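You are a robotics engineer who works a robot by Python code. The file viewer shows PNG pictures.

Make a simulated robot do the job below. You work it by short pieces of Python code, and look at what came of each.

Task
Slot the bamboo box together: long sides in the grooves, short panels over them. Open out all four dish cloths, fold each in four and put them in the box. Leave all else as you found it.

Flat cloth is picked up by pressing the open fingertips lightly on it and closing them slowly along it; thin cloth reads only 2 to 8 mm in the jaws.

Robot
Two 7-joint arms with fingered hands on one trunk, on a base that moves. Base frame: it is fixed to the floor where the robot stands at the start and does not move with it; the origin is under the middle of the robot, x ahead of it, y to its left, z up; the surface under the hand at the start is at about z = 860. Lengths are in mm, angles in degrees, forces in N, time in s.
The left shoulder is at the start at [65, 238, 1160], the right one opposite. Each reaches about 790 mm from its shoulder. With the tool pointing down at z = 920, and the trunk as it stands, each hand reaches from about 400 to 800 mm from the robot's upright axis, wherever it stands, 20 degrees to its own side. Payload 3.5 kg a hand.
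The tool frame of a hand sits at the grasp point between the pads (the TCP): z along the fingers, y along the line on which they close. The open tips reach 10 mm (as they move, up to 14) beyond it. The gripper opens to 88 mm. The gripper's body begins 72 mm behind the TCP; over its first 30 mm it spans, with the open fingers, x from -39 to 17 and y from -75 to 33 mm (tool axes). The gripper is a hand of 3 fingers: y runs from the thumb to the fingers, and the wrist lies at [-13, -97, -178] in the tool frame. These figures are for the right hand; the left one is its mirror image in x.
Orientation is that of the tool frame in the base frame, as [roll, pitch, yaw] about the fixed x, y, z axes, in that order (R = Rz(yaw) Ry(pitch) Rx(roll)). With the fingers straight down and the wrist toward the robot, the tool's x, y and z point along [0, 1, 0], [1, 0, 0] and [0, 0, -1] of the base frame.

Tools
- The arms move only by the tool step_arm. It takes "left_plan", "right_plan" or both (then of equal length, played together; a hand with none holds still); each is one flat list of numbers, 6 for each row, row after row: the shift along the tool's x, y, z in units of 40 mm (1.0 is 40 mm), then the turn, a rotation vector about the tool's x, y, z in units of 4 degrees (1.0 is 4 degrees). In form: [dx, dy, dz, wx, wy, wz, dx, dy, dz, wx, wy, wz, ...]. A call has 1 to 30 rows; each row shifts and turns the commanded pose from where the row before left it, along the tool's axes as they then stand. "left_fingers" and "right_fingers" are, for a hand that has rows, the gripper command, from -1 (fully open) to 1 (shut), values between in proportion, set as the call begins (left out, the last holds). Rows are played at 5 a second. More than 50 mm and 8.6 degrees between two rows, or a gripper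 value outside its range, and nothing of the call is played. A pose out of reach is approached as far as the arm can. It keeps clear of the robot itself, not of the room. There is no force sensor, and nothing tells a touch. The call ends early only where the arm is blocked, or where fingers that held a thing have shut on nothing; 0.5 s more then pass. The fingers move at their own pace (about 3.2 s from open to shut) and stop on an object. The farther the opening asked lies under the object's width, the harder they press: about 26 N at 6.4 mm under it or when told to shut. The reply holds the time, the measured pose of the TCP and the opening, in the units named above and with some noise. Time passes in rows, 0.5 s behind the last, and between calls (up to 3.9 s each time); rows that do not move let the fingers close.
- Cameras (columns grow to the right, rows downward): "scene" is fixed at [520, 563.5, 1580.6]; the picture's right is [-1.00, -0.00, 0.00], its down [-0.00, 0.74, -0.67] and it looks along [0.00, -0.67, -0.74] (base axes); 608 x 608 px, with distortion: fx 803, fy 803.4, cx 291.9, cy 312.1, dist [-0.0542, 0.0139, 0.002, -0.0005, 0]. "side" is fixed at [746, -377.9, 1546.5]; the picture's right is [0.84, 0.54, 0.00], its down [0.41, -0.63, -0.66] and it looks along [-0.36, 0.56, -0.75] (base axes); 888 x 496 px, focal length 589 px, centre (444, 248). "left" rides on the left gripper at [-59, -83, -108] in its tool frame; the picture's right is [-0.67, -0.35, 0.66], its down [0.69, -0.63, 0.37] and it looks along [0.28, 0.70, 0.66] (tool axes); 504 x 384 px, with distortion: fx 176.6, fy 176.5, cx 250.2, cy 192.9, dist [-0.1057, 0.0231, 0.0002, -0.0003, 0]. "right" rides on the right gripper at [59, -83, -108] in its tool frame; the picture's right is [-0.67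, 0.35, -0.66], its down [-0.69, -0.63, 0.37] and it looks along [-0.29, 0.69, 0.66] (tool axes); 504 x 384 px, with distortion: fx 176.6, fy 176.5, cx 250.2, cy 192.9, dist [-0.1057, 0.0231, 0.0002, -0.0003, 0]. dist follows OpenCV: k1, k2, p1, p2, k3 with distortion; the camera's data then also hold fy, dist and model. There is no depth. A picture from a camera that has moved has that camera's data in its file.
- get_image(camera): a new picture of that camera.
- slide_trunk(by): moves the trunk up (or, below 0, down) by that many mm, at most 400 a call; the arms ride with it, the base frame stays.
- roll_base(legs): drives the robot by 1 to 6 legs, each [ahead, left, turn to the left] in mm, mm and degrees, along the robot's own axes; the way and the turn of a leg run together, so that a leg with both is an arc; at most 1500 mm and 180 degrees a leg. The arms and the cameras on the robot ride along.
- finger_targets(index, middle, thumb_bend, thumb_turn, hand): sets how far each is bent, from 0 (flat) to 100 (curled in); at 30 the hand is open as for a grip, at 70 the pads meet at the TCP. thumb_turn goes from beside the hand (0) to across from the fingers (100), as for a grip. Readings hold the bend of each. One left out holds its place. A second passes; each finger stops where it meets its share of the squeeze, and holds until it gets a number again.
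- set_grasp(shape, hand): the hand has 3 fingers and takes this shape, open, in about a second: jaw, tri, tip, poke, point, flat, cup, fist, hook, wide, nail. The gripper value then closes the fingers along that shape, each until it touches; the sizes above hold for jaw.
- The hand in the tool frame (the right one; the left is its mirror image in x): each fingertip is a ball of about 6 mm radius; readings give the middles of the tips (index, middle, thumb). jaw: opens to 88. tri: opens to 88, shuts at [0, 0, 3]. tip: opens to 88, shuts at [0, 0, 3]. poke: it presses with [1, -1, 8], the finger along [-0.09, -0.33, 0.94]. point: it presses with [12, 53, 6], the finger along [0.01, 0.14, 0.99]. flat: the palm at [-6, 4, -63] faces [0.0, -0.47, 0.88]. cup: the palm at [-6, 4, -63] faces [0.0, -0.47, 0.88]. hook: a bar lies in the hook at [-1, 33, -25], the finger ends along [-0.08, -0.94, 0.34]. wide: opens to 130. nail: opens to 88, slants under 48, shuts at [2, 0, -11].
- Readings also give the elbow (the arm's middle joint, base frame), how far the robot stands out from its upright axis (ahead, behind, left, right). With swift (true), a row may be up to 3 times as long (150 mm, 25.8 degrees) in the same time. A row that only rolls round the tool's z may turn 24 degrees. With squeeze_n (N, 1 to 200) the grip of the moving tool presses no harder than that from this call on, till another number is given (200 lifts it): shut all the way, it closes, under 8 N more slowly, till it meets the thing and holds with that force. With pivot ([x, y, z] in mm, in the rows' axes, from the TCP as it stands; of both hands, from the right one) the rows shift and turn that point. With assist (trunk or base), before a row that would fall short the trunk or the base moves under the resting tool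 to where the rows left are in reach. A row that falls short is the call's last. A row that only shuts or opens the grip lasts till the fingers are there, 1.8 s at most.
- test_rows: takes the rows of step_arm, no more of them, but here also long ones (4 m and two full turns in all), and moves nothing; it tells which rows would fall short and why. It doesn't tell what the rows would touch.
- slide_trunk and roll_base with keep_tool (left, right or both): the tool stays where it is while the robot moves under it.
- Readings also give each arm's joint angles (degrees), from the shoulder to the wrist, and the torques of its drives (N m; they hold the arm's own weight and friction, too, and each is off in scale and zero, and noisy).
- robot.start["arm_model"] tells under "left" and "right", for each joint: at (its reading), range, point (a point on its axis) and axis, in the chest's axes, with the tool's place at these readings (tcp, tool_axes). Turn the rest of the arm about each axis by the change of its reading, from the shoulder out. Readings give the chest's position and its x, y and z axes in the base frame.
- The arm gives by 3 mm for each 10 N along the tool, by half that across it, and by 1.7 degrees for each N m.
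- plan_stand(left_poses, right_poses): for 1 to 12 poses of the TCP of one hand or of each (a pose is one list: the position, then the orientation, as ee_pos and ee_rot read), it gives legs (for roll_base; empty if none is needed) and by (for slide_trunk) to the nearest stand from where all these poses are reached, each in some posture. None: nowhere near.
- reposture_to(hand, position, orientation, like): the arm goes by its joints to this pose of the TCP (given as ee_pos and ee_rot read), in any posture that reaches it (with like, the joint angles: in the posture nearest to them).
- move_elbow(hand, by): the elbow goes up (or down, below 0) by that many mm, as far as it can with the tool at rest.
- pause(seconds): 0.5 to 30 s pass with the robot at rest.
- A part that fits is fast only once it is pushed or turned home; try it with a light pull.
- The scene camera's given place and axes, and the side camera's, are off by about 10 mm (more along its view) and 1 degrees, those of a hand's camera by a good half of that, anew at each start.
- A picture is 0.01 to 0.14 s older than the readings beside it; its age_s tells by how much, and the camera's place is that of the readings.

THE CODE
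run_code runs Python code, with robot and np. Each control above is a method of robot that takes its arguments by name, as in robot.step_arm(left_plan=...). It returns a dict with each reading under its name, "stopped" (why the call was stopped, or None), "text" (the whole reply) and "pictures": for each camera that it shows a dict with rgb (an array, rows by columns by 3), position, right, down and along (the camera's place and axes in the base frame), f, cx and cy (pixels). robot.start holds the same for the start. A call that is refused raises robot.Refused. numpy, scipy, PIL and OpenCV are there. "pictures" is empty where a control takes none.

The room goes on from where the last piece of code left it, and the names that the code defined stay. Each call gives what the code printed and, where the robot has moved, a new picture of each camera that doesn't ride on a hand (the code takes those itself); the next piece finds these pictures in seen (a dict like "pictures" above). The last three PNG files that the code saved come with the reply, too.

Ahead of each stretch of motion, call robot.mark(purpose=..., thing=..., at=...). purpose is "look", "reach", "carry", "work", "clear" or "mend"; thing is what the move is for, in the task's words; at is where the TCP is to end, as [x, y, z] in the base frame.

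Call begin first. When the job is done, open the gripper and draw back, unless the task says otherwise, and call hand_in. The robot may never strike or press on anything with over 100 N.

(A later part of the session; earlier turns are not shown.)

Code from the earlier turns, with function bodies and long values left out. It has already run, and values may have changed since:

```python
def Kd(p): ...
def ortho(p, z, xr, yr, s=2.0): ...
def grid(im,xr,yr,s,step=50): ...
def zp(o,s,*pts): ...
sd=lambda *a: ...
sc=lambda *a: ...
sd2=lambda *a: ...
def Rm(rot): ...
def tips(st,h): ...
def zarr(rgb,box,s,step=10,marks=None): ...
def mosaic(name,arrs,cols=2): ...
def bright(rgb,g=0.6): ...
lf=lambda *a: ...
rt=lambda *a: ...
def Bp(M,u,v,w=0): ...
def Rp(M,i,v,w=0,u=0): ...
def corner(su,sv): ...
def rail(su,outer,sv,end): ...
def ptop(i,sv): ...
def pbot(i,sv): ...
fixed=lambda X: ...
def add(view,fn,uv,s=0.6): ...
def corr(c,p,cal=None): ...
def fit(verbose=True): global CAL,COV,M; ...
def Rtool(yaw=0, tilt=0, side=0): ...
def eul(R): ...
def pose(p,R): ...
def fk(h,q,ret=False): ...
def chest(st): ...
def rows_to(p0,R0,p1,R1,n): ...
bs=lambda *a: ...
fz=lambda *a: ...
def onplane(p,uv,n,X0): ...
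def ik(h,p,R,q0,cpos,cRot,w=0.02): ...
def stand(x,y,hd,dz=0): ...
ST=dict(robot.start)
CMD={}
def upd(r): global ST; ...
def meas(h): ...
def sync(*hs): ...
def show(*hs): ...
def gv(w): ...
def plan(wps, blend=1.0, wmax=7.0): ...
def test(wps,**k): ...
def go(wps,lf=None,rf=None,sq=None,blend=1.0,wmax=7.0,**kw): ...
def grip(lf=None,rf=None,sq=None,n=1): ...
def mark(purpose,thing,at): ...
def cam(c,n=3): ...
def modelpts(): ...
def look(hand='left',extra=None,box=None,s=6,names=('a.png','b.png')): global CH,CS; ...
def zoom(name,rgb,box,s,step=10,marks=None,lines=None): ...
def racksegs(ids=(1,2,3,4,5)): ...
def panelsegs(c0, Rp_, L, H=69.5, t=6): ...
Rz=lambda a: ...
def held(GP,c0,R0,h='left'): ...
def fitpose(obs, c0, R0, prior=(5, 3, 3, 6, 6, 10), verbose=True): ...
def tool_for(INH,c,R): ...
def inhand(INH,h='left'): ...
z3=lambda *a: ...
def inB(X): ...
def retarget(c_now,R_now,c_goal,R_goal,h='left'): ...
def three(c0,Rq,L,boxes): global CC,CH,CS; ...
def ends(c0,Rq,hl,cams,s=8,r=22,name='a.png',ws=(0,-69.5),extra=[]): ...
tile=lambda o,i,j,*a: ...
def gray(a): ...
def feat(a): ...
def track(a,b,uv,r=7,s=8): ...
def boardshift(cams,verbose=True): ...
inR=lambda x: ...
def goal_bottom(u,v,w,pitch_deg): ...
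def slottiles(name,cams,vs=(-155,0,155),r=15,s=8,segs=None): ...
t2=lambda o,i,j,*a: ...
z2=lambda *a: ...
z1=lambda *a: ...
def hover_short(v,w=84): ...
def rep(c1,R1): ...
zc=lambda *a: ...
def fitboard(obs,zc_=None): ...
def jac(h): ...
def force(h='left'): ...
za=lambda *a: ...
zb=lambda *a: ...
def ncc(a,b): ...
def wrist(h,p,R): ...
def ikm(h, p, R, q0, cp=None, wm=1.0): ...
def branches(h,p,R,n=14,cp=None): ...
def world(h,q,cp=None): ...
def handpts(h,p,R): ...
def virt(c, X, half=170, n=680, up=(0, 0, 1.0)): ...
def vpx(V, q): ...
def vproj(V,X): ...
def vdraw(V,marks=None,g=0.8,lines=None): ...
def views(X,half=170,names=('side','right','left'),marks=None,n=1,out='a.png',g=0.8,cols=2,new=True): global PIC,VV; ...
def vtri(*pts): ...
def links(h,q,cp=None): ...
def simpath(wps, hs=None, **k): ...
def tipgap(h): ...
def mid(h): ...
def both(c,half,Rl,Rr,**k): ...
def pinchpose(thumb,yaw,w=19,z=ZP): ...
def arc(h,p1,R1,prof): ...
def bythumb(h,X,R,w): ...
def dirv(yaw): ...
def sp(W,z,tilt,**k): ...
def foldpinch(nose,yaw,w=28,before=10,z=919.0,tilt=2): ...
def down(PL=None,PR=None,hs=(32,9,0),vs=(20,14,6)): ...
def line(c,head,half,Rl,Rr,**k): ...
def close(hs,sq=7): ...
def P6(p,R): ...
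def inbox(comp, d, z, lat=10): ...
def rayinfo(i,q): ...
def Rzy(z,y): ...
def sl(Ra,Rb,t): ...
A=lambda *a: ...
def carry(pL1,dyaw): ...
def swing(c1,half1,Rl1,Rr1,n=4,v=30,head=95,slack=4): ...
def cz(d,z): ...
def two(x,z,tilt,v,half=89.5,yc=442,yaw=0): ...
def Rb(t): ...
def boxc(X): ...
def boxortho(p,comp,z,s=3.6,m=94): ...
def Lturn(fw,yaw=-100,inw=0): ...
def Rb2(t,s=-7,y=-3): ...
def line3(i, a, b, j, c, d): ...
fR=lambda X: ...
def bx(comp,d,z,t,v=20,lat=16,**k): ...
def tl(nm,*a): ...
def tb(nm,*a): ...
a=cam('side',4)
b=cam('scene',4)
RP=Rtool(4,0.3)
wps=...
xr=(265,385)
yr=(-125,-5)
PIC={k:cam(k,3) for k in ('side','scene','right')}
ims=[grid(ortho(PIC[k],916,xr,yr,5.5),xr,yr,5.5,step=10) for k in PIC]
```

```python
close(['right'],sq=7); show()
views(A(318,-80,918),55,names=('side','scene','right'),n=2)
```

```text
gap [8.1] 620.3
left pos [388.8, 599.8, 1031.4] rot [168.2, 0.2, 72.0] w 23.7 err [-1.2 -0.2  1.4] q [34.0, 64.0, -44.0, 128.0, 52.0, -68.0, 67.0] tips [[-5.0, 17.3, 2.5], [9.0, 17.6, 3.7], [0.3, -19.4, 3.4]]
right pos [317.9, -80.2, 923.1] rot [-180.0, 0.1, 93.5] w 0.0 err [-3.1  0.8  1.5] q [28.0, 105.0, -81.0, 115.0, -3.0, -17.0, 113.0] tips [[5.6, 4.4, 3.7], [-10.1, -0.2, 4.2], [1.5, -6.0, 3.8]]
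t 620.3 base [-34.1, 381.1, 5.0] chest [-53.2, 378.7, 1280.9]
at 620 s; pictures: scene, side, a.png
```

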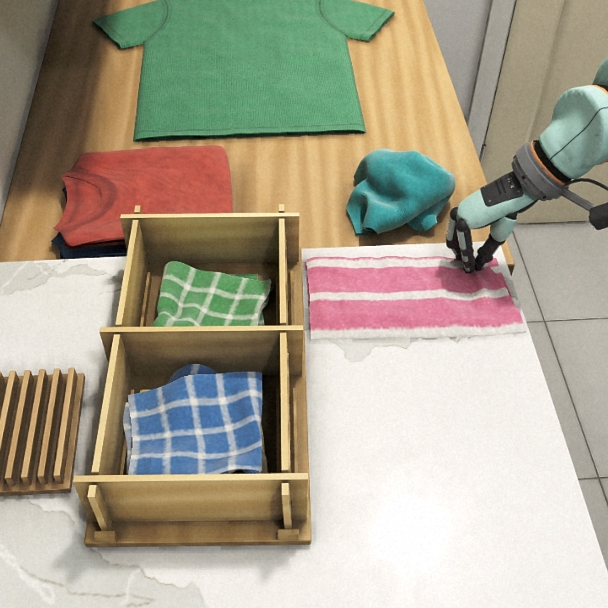

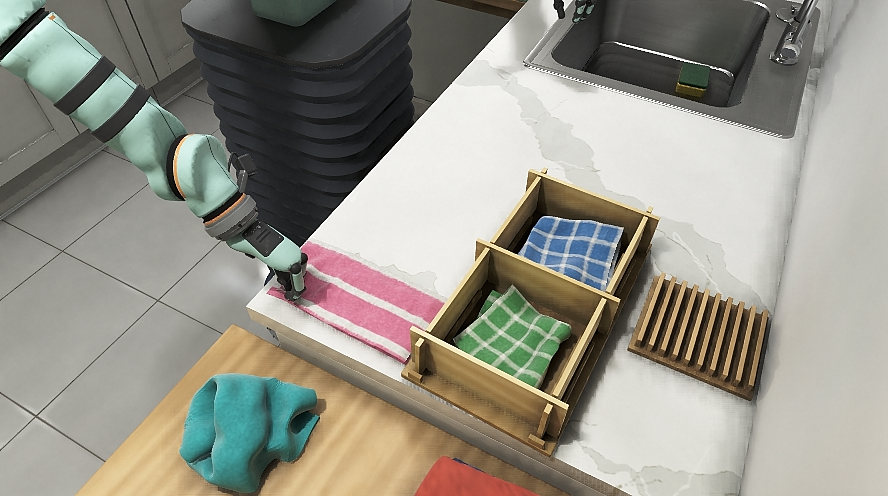

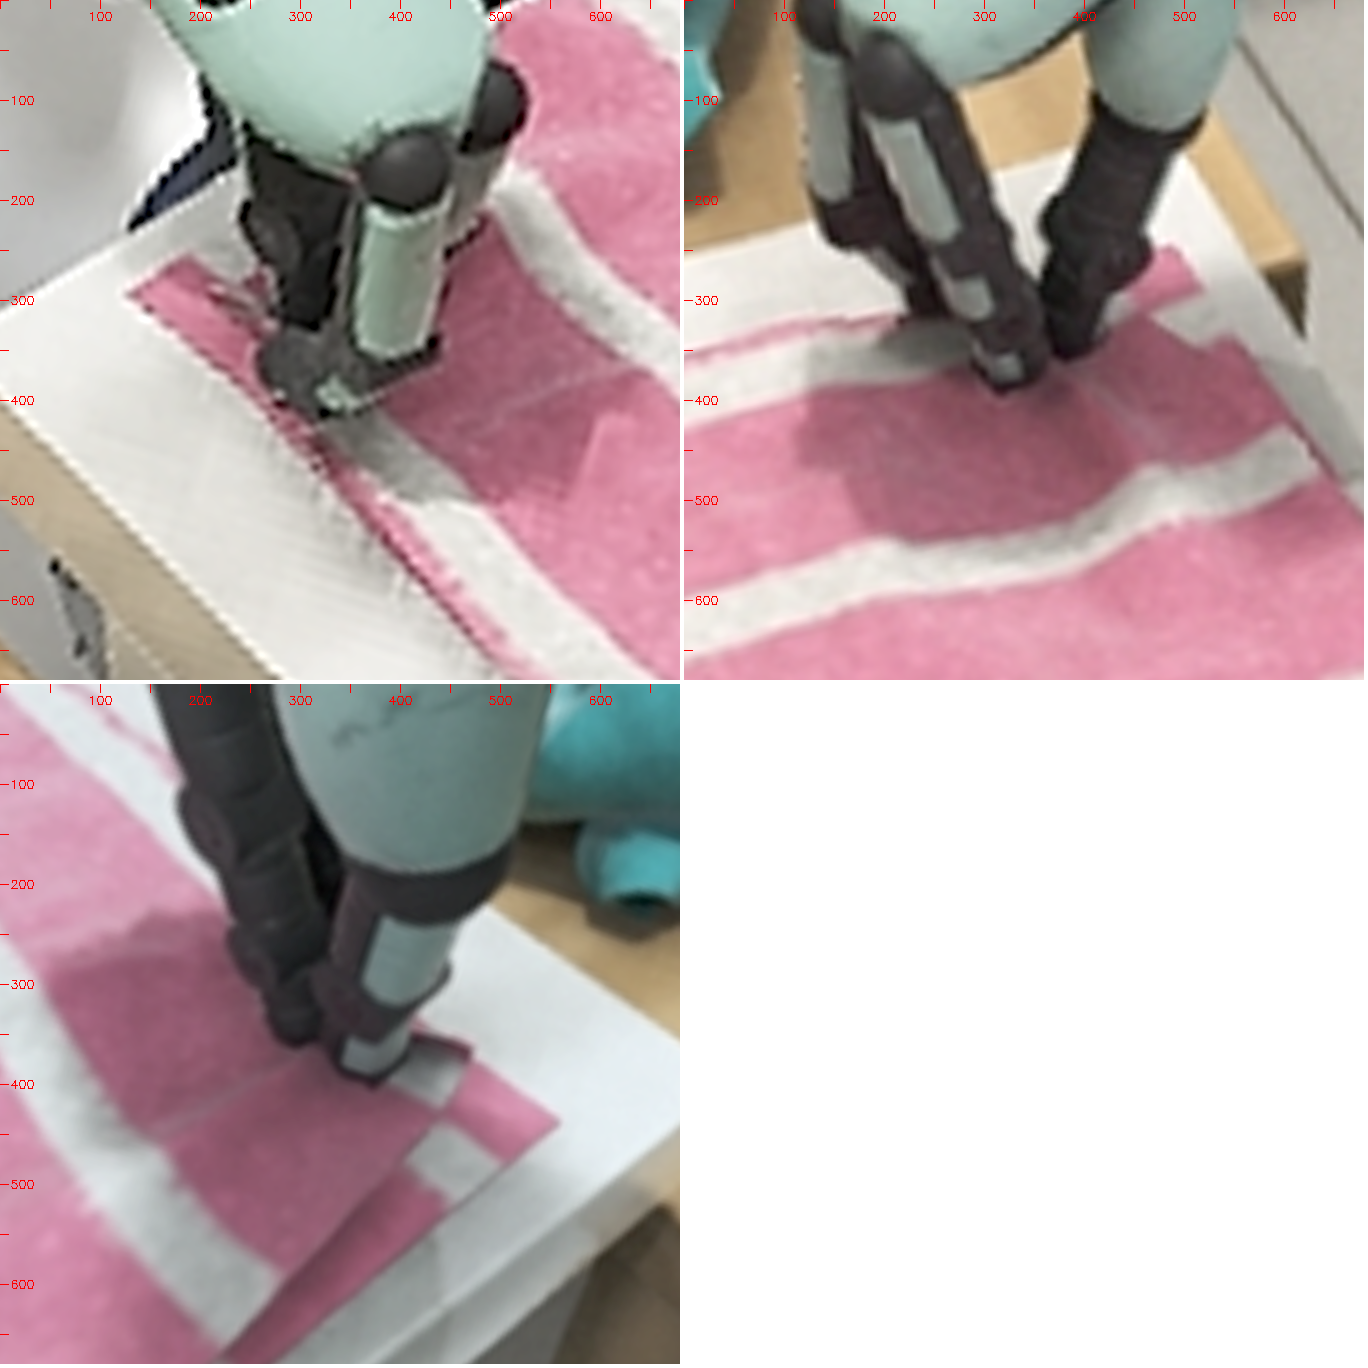

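```python
mark('work','pink dish cloth, open out',A(470,420,1266))
go([dict(right=(A(321,-80,934),RP),v=7),dict(right=(A(323,-72,956),RP),v=12)]); show(); print(tipgap('right'))
views(A(320,-70,930),75,names=('side','scene','right'),n=2)
```

```text
left pos [388.9, 599.6, 1031.3] rot [168.3, 0.2, 72.0] w 23.7 err [-1.1 -0.4  1.3] q [34.0, 64.0, -44.0, 128.0, 52.0, -68.0, 67.0] tips [[-5.0, 17.3, 2.5], [9.0, 17.6, 3.7], [0.3, -19.4, 3.4]]
right pos [319.8, -70.6, 957.1] rot [180.0, 0.1, 93.6] w 0.0 err [-3.2  1.4  1.1] q [33.0, 110.0, -81.0, 120.0, 11.0, -17.0, 101.0] tips [[5.6, 4.4, 3.7], [-8.5, -0.8, 3.6], [1.5, -6.0, 3.8]]
t 621.8 base [-34.1, 381.1, 5.0] chest [-53.0, 378.5, 1280.9]
7.8
at 622 s; pictures: scene, side, a.png
```

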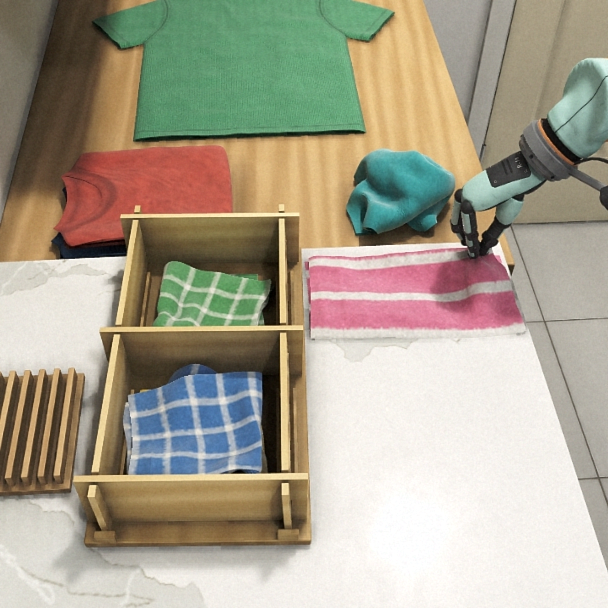

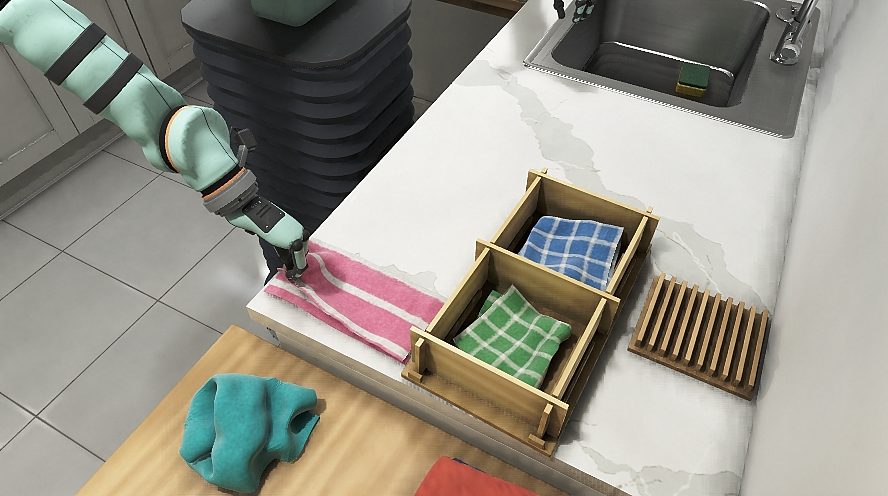

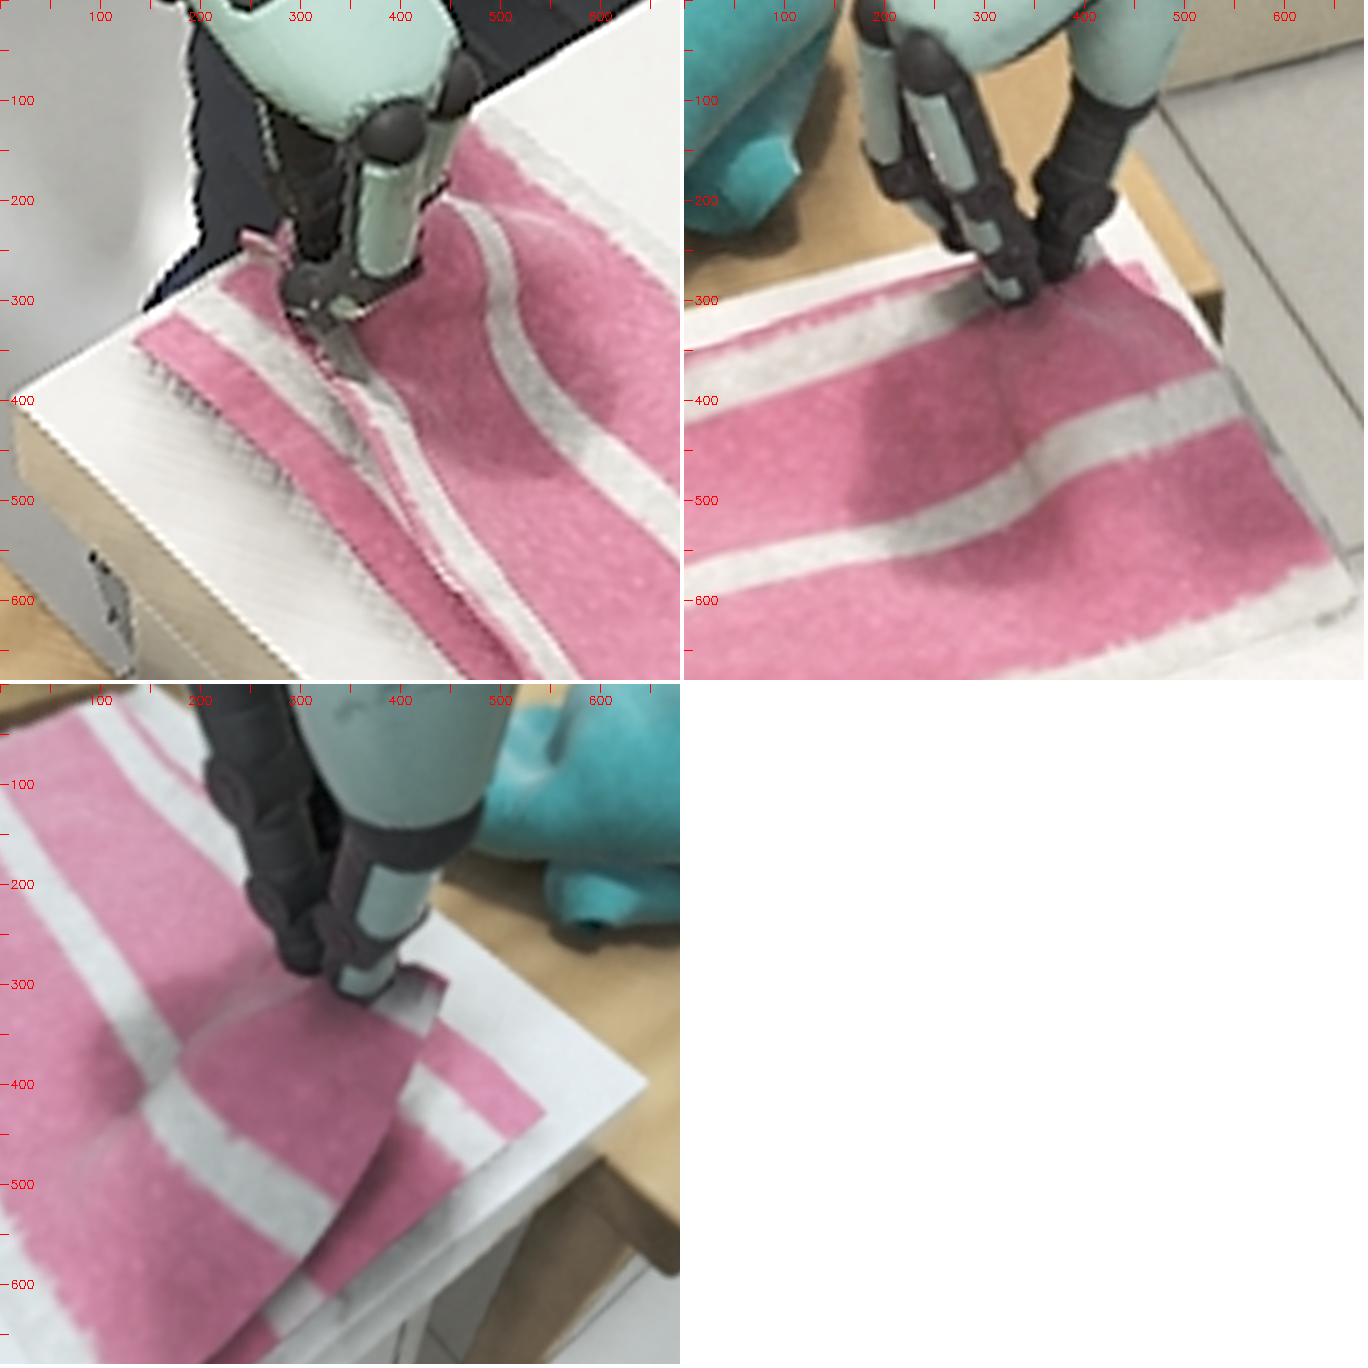

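```python
L0=CMD['left']
wps=[dict(right=(A(333,-35,1030),Rtool(4,2)),left=L0,v=18),
     dict(right=(A(355,20,1130),Rtool(5,6)),left=L0,v=24),
     dict(right=(A(385,110,1235),Rtool(8,10)),left=(A(420,610,1070),Rtool(-14,8,-20)),v=26),
     dict(right=(A(440,290,1264),Rtool(13,12)),left=(A(480,610,1095),Rtool(-8,3,-62)),v=30),
     dict(right=(A(475,412,1266),Rtool(16,12)),left=(A(505,600,1095),Rtool(-5,0,-86)),v=22,hold=2)]
test(wps); simpath(wps)
```

```text
29 rows: every row is in reach
left lowest elbow [ 137.  792. 1095.] min wrist z 1095.0 max err 0.0 end q [ 34.  37. -17.  69. 143. -62.  22.]
right lowest elbow [ 237.  -62. 1342.] min wrist z 1141.0 max err 0.0 end q [  92.   41.  -58.  104.   88. -105.  101.]
at 622 s; pictures: scene, side
```

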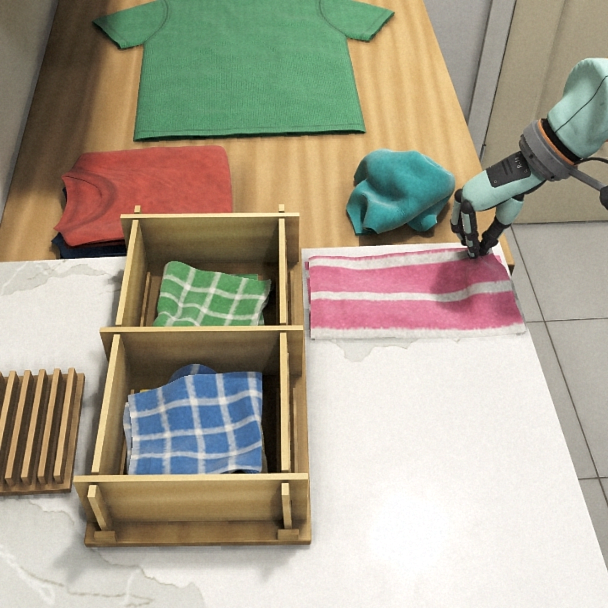

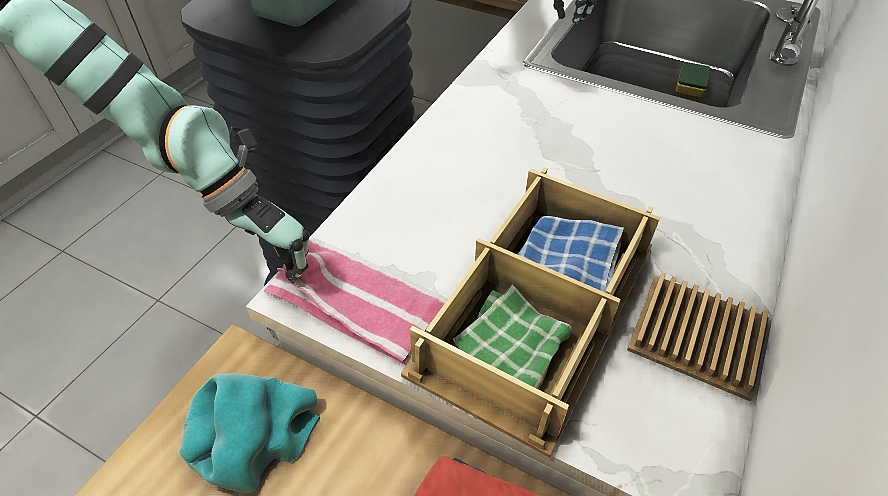

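```python
wps[3]['right']=(A(415,290,1264),Rtool(13,12)); wps[4]['right']=(A(470,415,1266),Rtool(16,12))
go(wps,lf=gv(25)); show(); print(tipgap('right'))
```

```text
left pos [504.1, 600.9, 1095.4] rot [-174.0, 86.2, 90.7] w 23.7 err [-0.9  0.9  0.4] q [34.0, 39.0, -20.0, 72.0, 145.0, -60.0, 22.0] tips [[-5.0, 17.3, 2.5], [9.0, 17.6, 3.7], [0.3, -19.4, 3.4]]
right pos [469.7, 414.9, 1268.0] rot [168.0, -0.2, 105.6] w 0.0 err [-0.3 -0.1  2. ] q [92.0, 41.0, -56.0, 106.0, 89.0, -108.0, 104.0] tips [[5.6, 4.4, 3.7], [-8.5, -0.8, 3.6], [1.5, -6.0, 3.8]]
t 628.7 base [-34.1, 381.1, 5.0] chest [-51.1, 380.5, 1280.8]
7.8
at 629 s; pictures: scene, side
```

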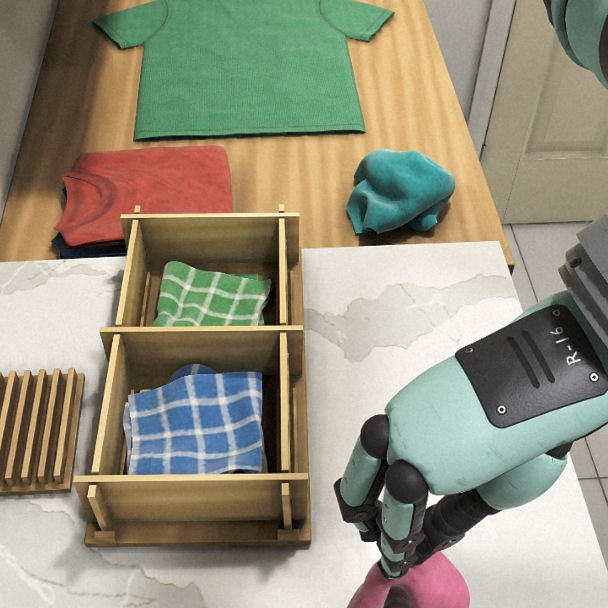

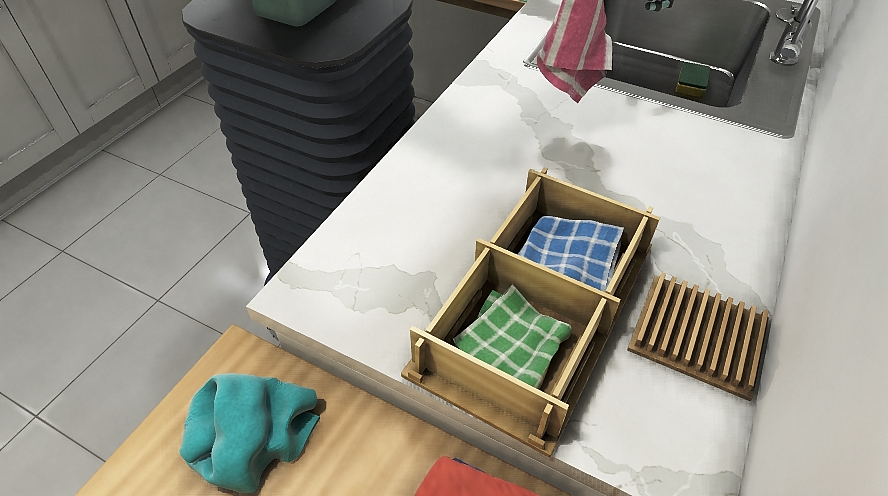

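```python
views(A(475,420,1110),175,n=1,g=0.8)
```

```text
at 632 s; pictures: a.png
```

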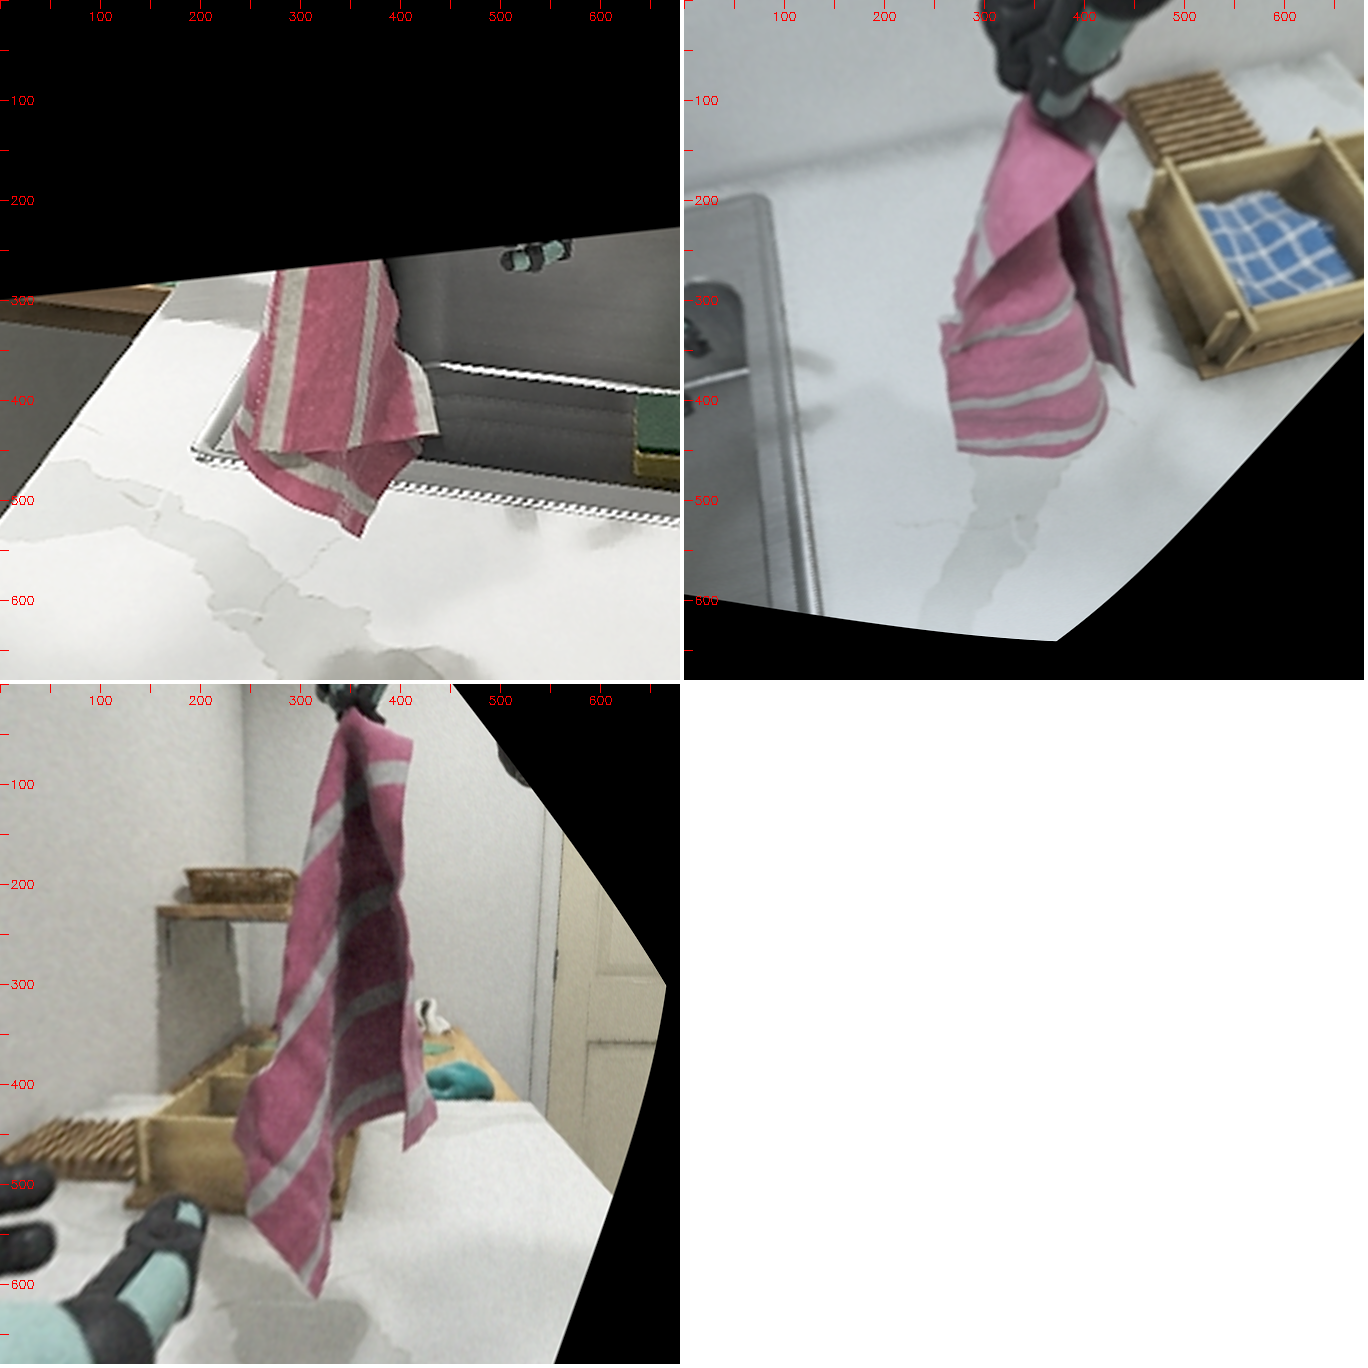

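```python
X,e=vtri((1,(273,451)),(2,(404,466))); print(X,e)
views(X+A(0,-12,15),50,n=3,g=0.7,marks=[X])
```

```text
[ 439.4  466.3 1061.9] [[0.2, -0.1], [0.1, 0.3]]
at 632 s; pictures: a.png
```

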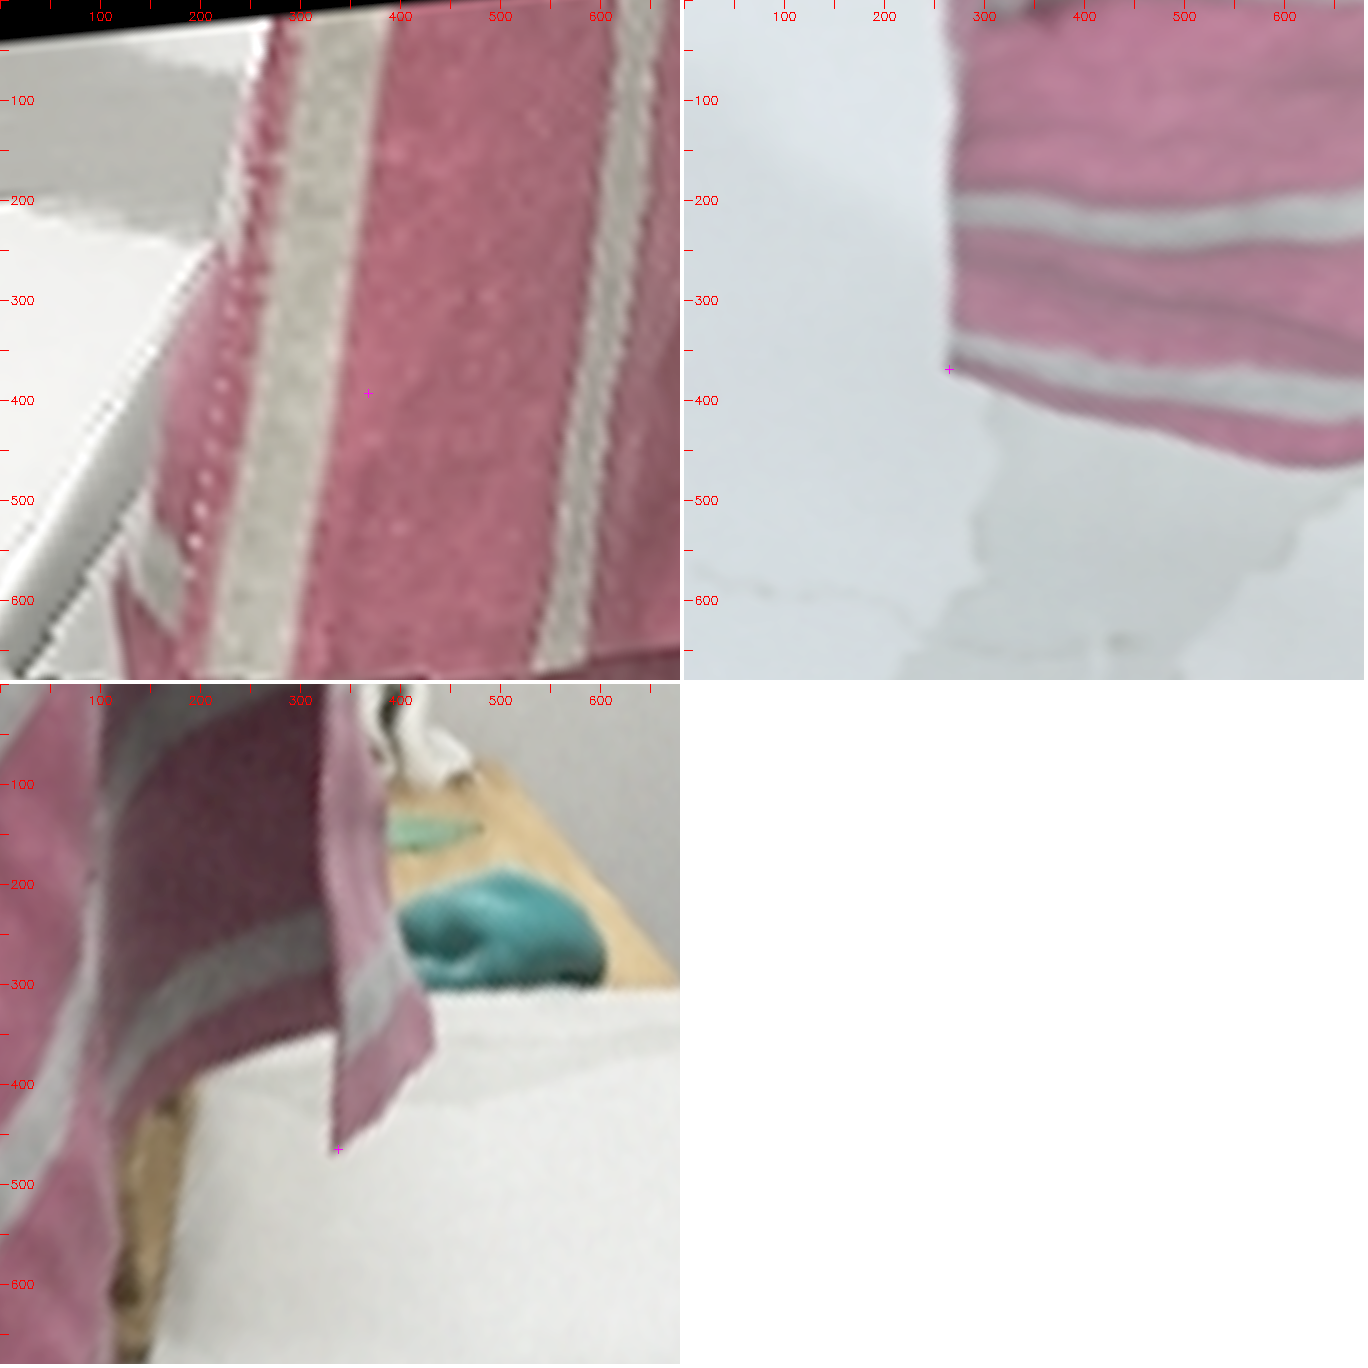

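```python
print(line3(1,(265,370),(400,417),2,(335,466),(435,362)))
print(line3(1,(265,370),(560,458),2,(335,466),(435,362)))
print('stripe lower',vtri((1,(267,350)),(2,(341,368))),'upper',vtri((1,(267,331)),(2,(338,310))))
print(line3(1,(267,350),(400,388),2,(341,368),(415,295)))
print('edge up',line3(1,(265,370),(266,225),2,(335,466),(322,100)))
```

```text
(array([ 439.5,  466.3, 1061.7]), array([ 430.9,  445.5, 1064.3]), np.float64(0.0), np.float64(0.62))
(array([ 439.5,  466.3, 1061.7]), array([ 424.8,  421.4, 1062.5]), np.float64(0.0), np.float64(0.98))
stripe lower (array([ 438.6,  465.1, 1076. ]), [[0.3, -0.2], [0.1, 0.3]]) upper (array([ 439. ,  464.6, 1084.4]), [[0.3, -0.2], [0.1, 0.4]])
(array([ 438.6,  465.1, 1076. ]), array([ 431.8,  445.5, 1077.6]), np.float64(0.0), np.float64(0.6799999999999999))
edge up (array([ 439.5,  466.3, 1061.7]), array([ 441.8,  462.5, 1119.8]), np.float64(0.2), np.float64(1.12))
at 632 s; pictures: none, as the robot has not moved
```

```python
Rl=Rtool(-22,0,-88); P=A(434.6,454.5,1075)
views(A(470,440,1060),110,new=False,g=0.7,marks=[P,P+Rl@A(-5,18,3),P+Rl@A(0,40,-40),P+Rl@A(0,-19,3)])
```

```text
at 632 s; pictures: a.png
```

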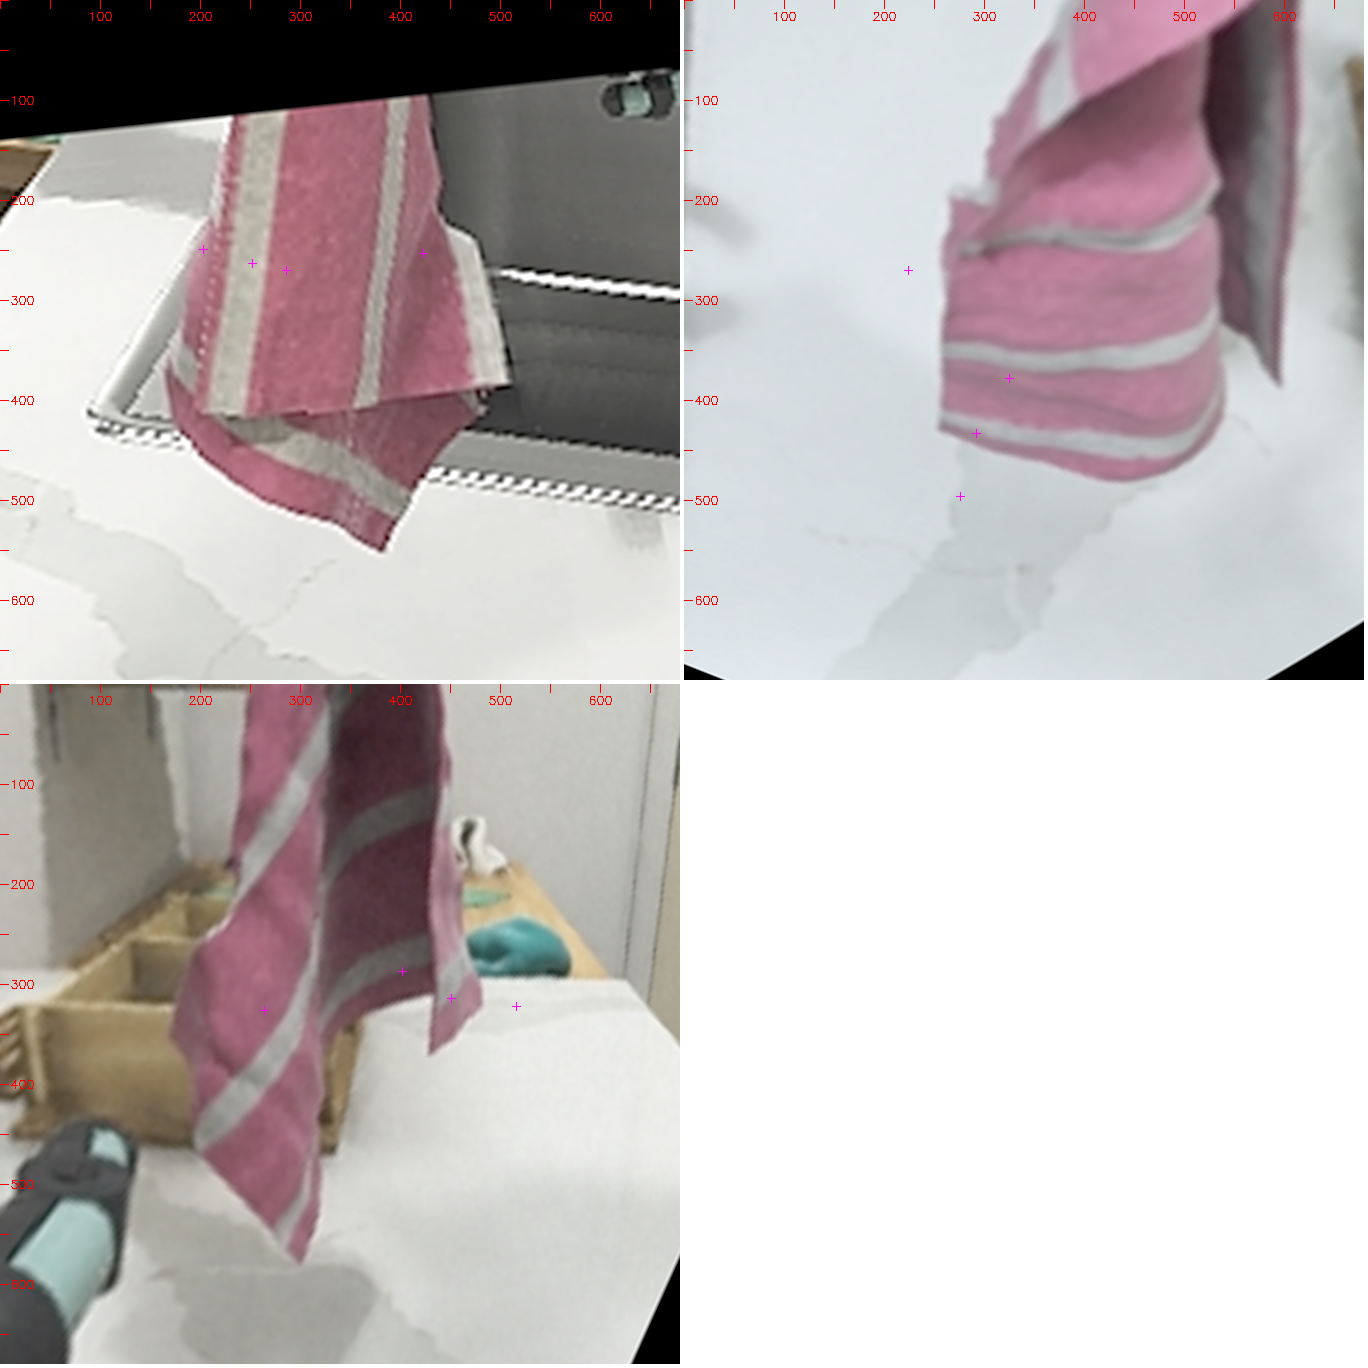

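```python
wps=[dict(left=(P+62*dirv(68),Rl),v=30),dict(left=(P+25*dirv(68),Rl),v=22),dict(left=(P,Rl),v=12)]
test(wps); simpath(wps)
mark('reach','pink dish cloth second corner',P)
go(wps); show()
views(P,45,names=('right','left'),n=2,g=0.7,marks=[P])
```

```text
9 rows: every row is in reach
left lowest elbow [ 142.  754. 1068.] min wrist z 1068.0 max err 0.0 end q [ 33.  29. -29.  80. 141. -60.  22.]
left pos [433.0, 455.0, 1077.1] rot [-172.5, 88.5, 75.2] w 23.7 err [-1.6  0.5  2.1] q [31.0, 27.0, -25.0, 81.0, 137.0, -63.0, 26.0] tips [[-5.0, 17.3, 2.5], [9.0, 17.6, 3.7], [0.3, -19.4, 3.4]]
right pos [469.8, 414.5, 1267.9] rot [168.0, -0.2, 105.6] w 0.0 err [-0.2 -0.5  1.9] q [92.0, 41.0, -56.0, 106.0, 89.0, -108.0, 104.0] tips [[5.6, 4.4, 3.7], [-8.5, -0.8, 3.6], [1.5, -6.0, 3.8]]
t 634.5 base [-34.1, 381.1, 5.0] chest [-51.2, 380.0, 1281.0]
at 635 s; pictures: scene, side, a.png
```

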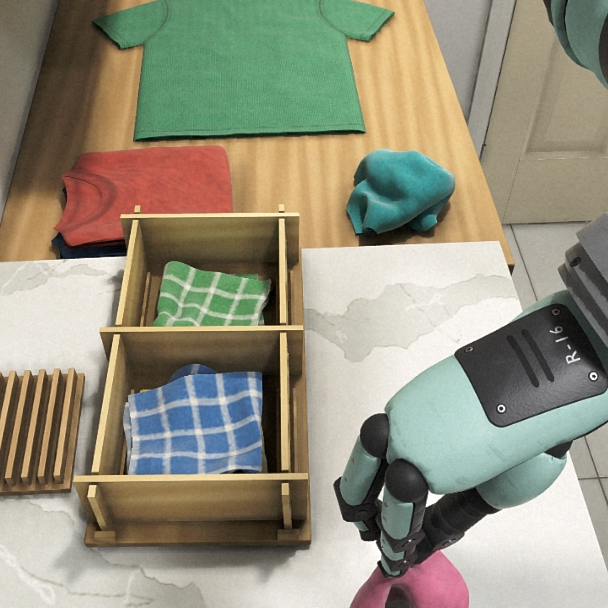

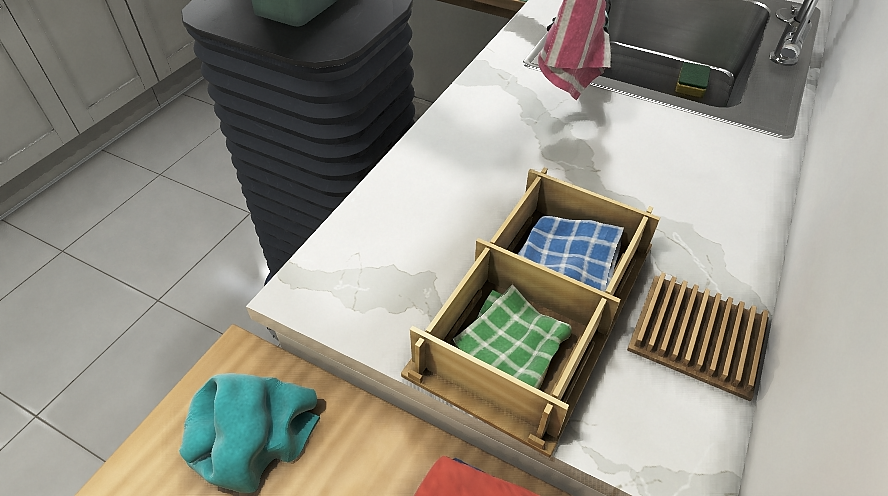

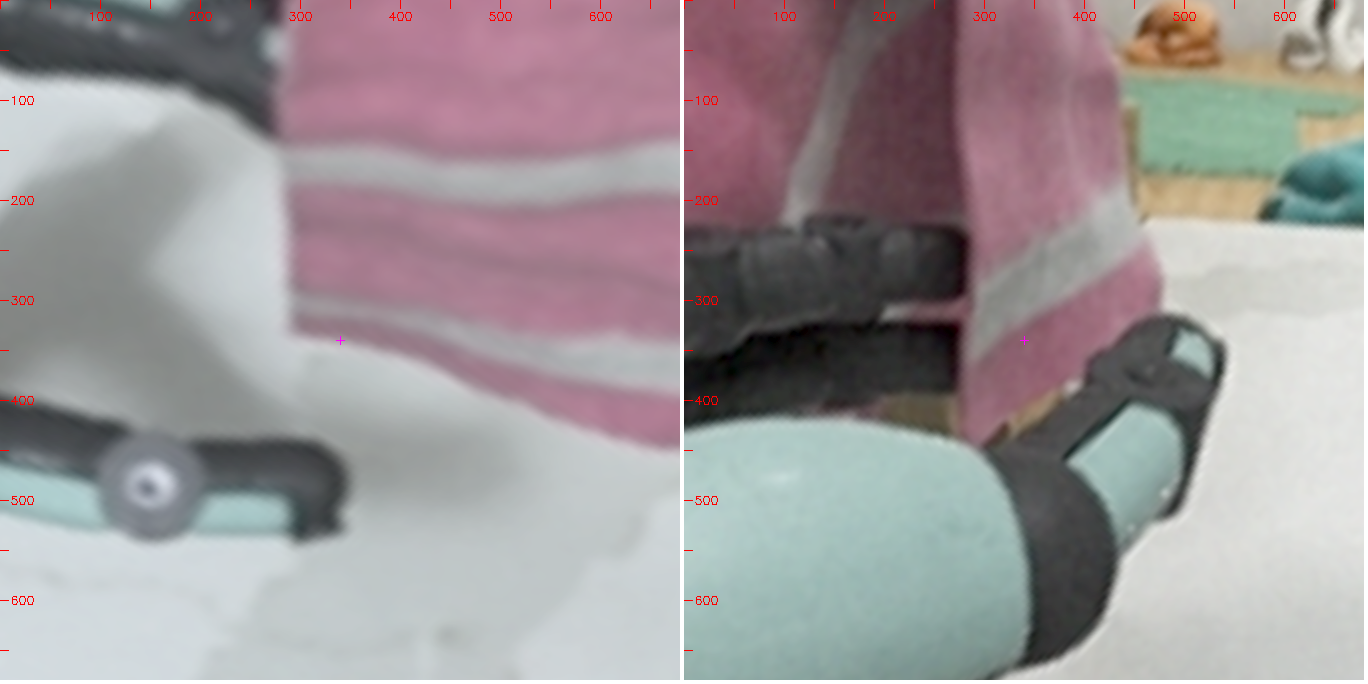

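```python
views(P,45,names=('right','left'),n=1,g=0.7,marks=[P])
X,e=vtri((0,(295,332)),(1,(287,447))); pT,RT=meas('left'); print(X,e,(RT.T@(X-pT)).round(1))
```

```text
[ 439.8  461.2 1061.6] [[0.1, -0.1], [0.1, 0.2]] [15.7  4.  -7.9]
at 635 s; pictures: a.png
```

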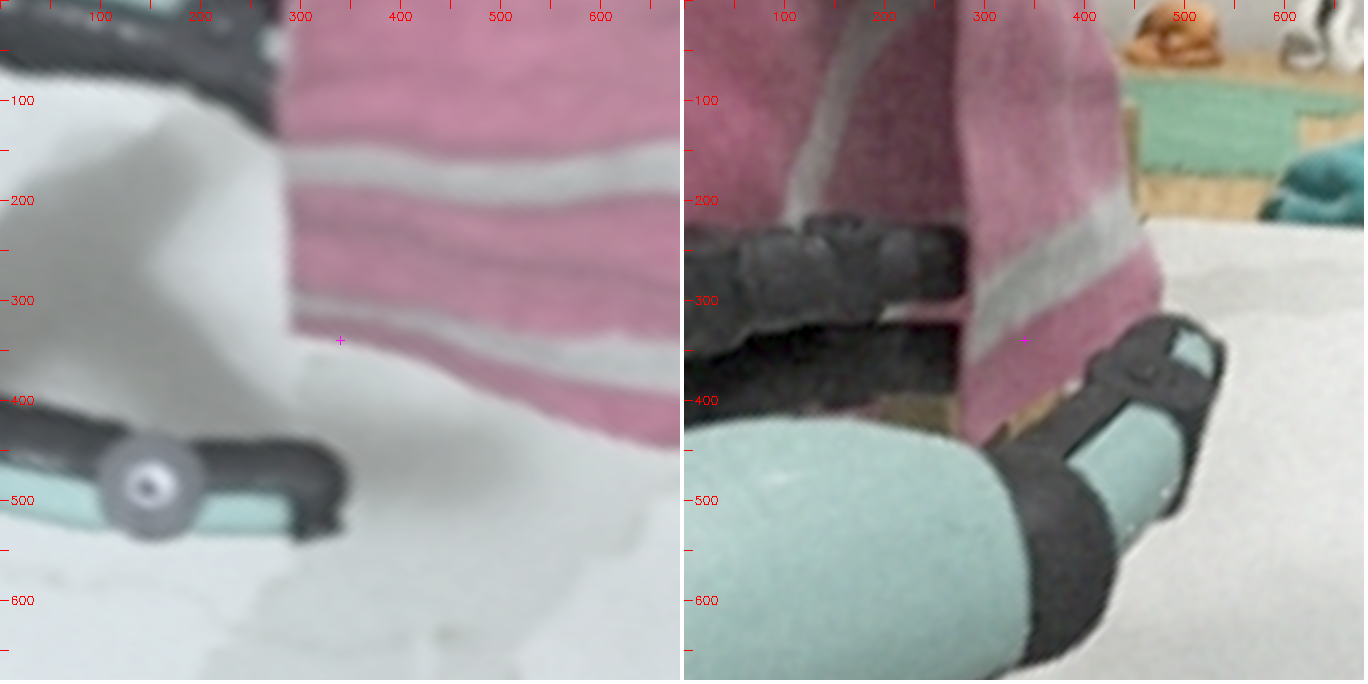

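```python
go([dict(left=(P-4*dirv(68)+A(1,0,-1),Rl),v=5)])
close(['left'],sq=7); show()
views(P,45,names=('right','left'),n=1,g=0.7,marks=[P])
```

```text
gap [5.8] 637.3
left pos [432.7, 451.5, 1076.2] rot [-172.5, 88.5, 75.2] w 0.0 err [-1.4  0.7  2.2] q [31.0, 27.0, -25.0, 81.0, 136.0, -63.0, 26.0] tips [[-6.8, 5.8, 3.7], [9.4, 0.3, 3.6], [-1.1, -2.8, 3.9]]
right pos [469.8, 414.4, 1268.0] rot [168.0, -0.2, 105.6] w 0.0 err [-0.2 -0.6  2. ] q [92.0, 41.0, -56.0, 106.0, 89.0, -108.0, 104.0] tips [[5.6, 4.4, 3.7], [-8.5, -0.8, 3.6], [1.5, -6.0, 3.8]]
t 637.3 base [-34.1, 381.1, 5.0] chest [-51.2, 379.9, 1281.0]
at 638 s; pictures: scene, side, a.png
```

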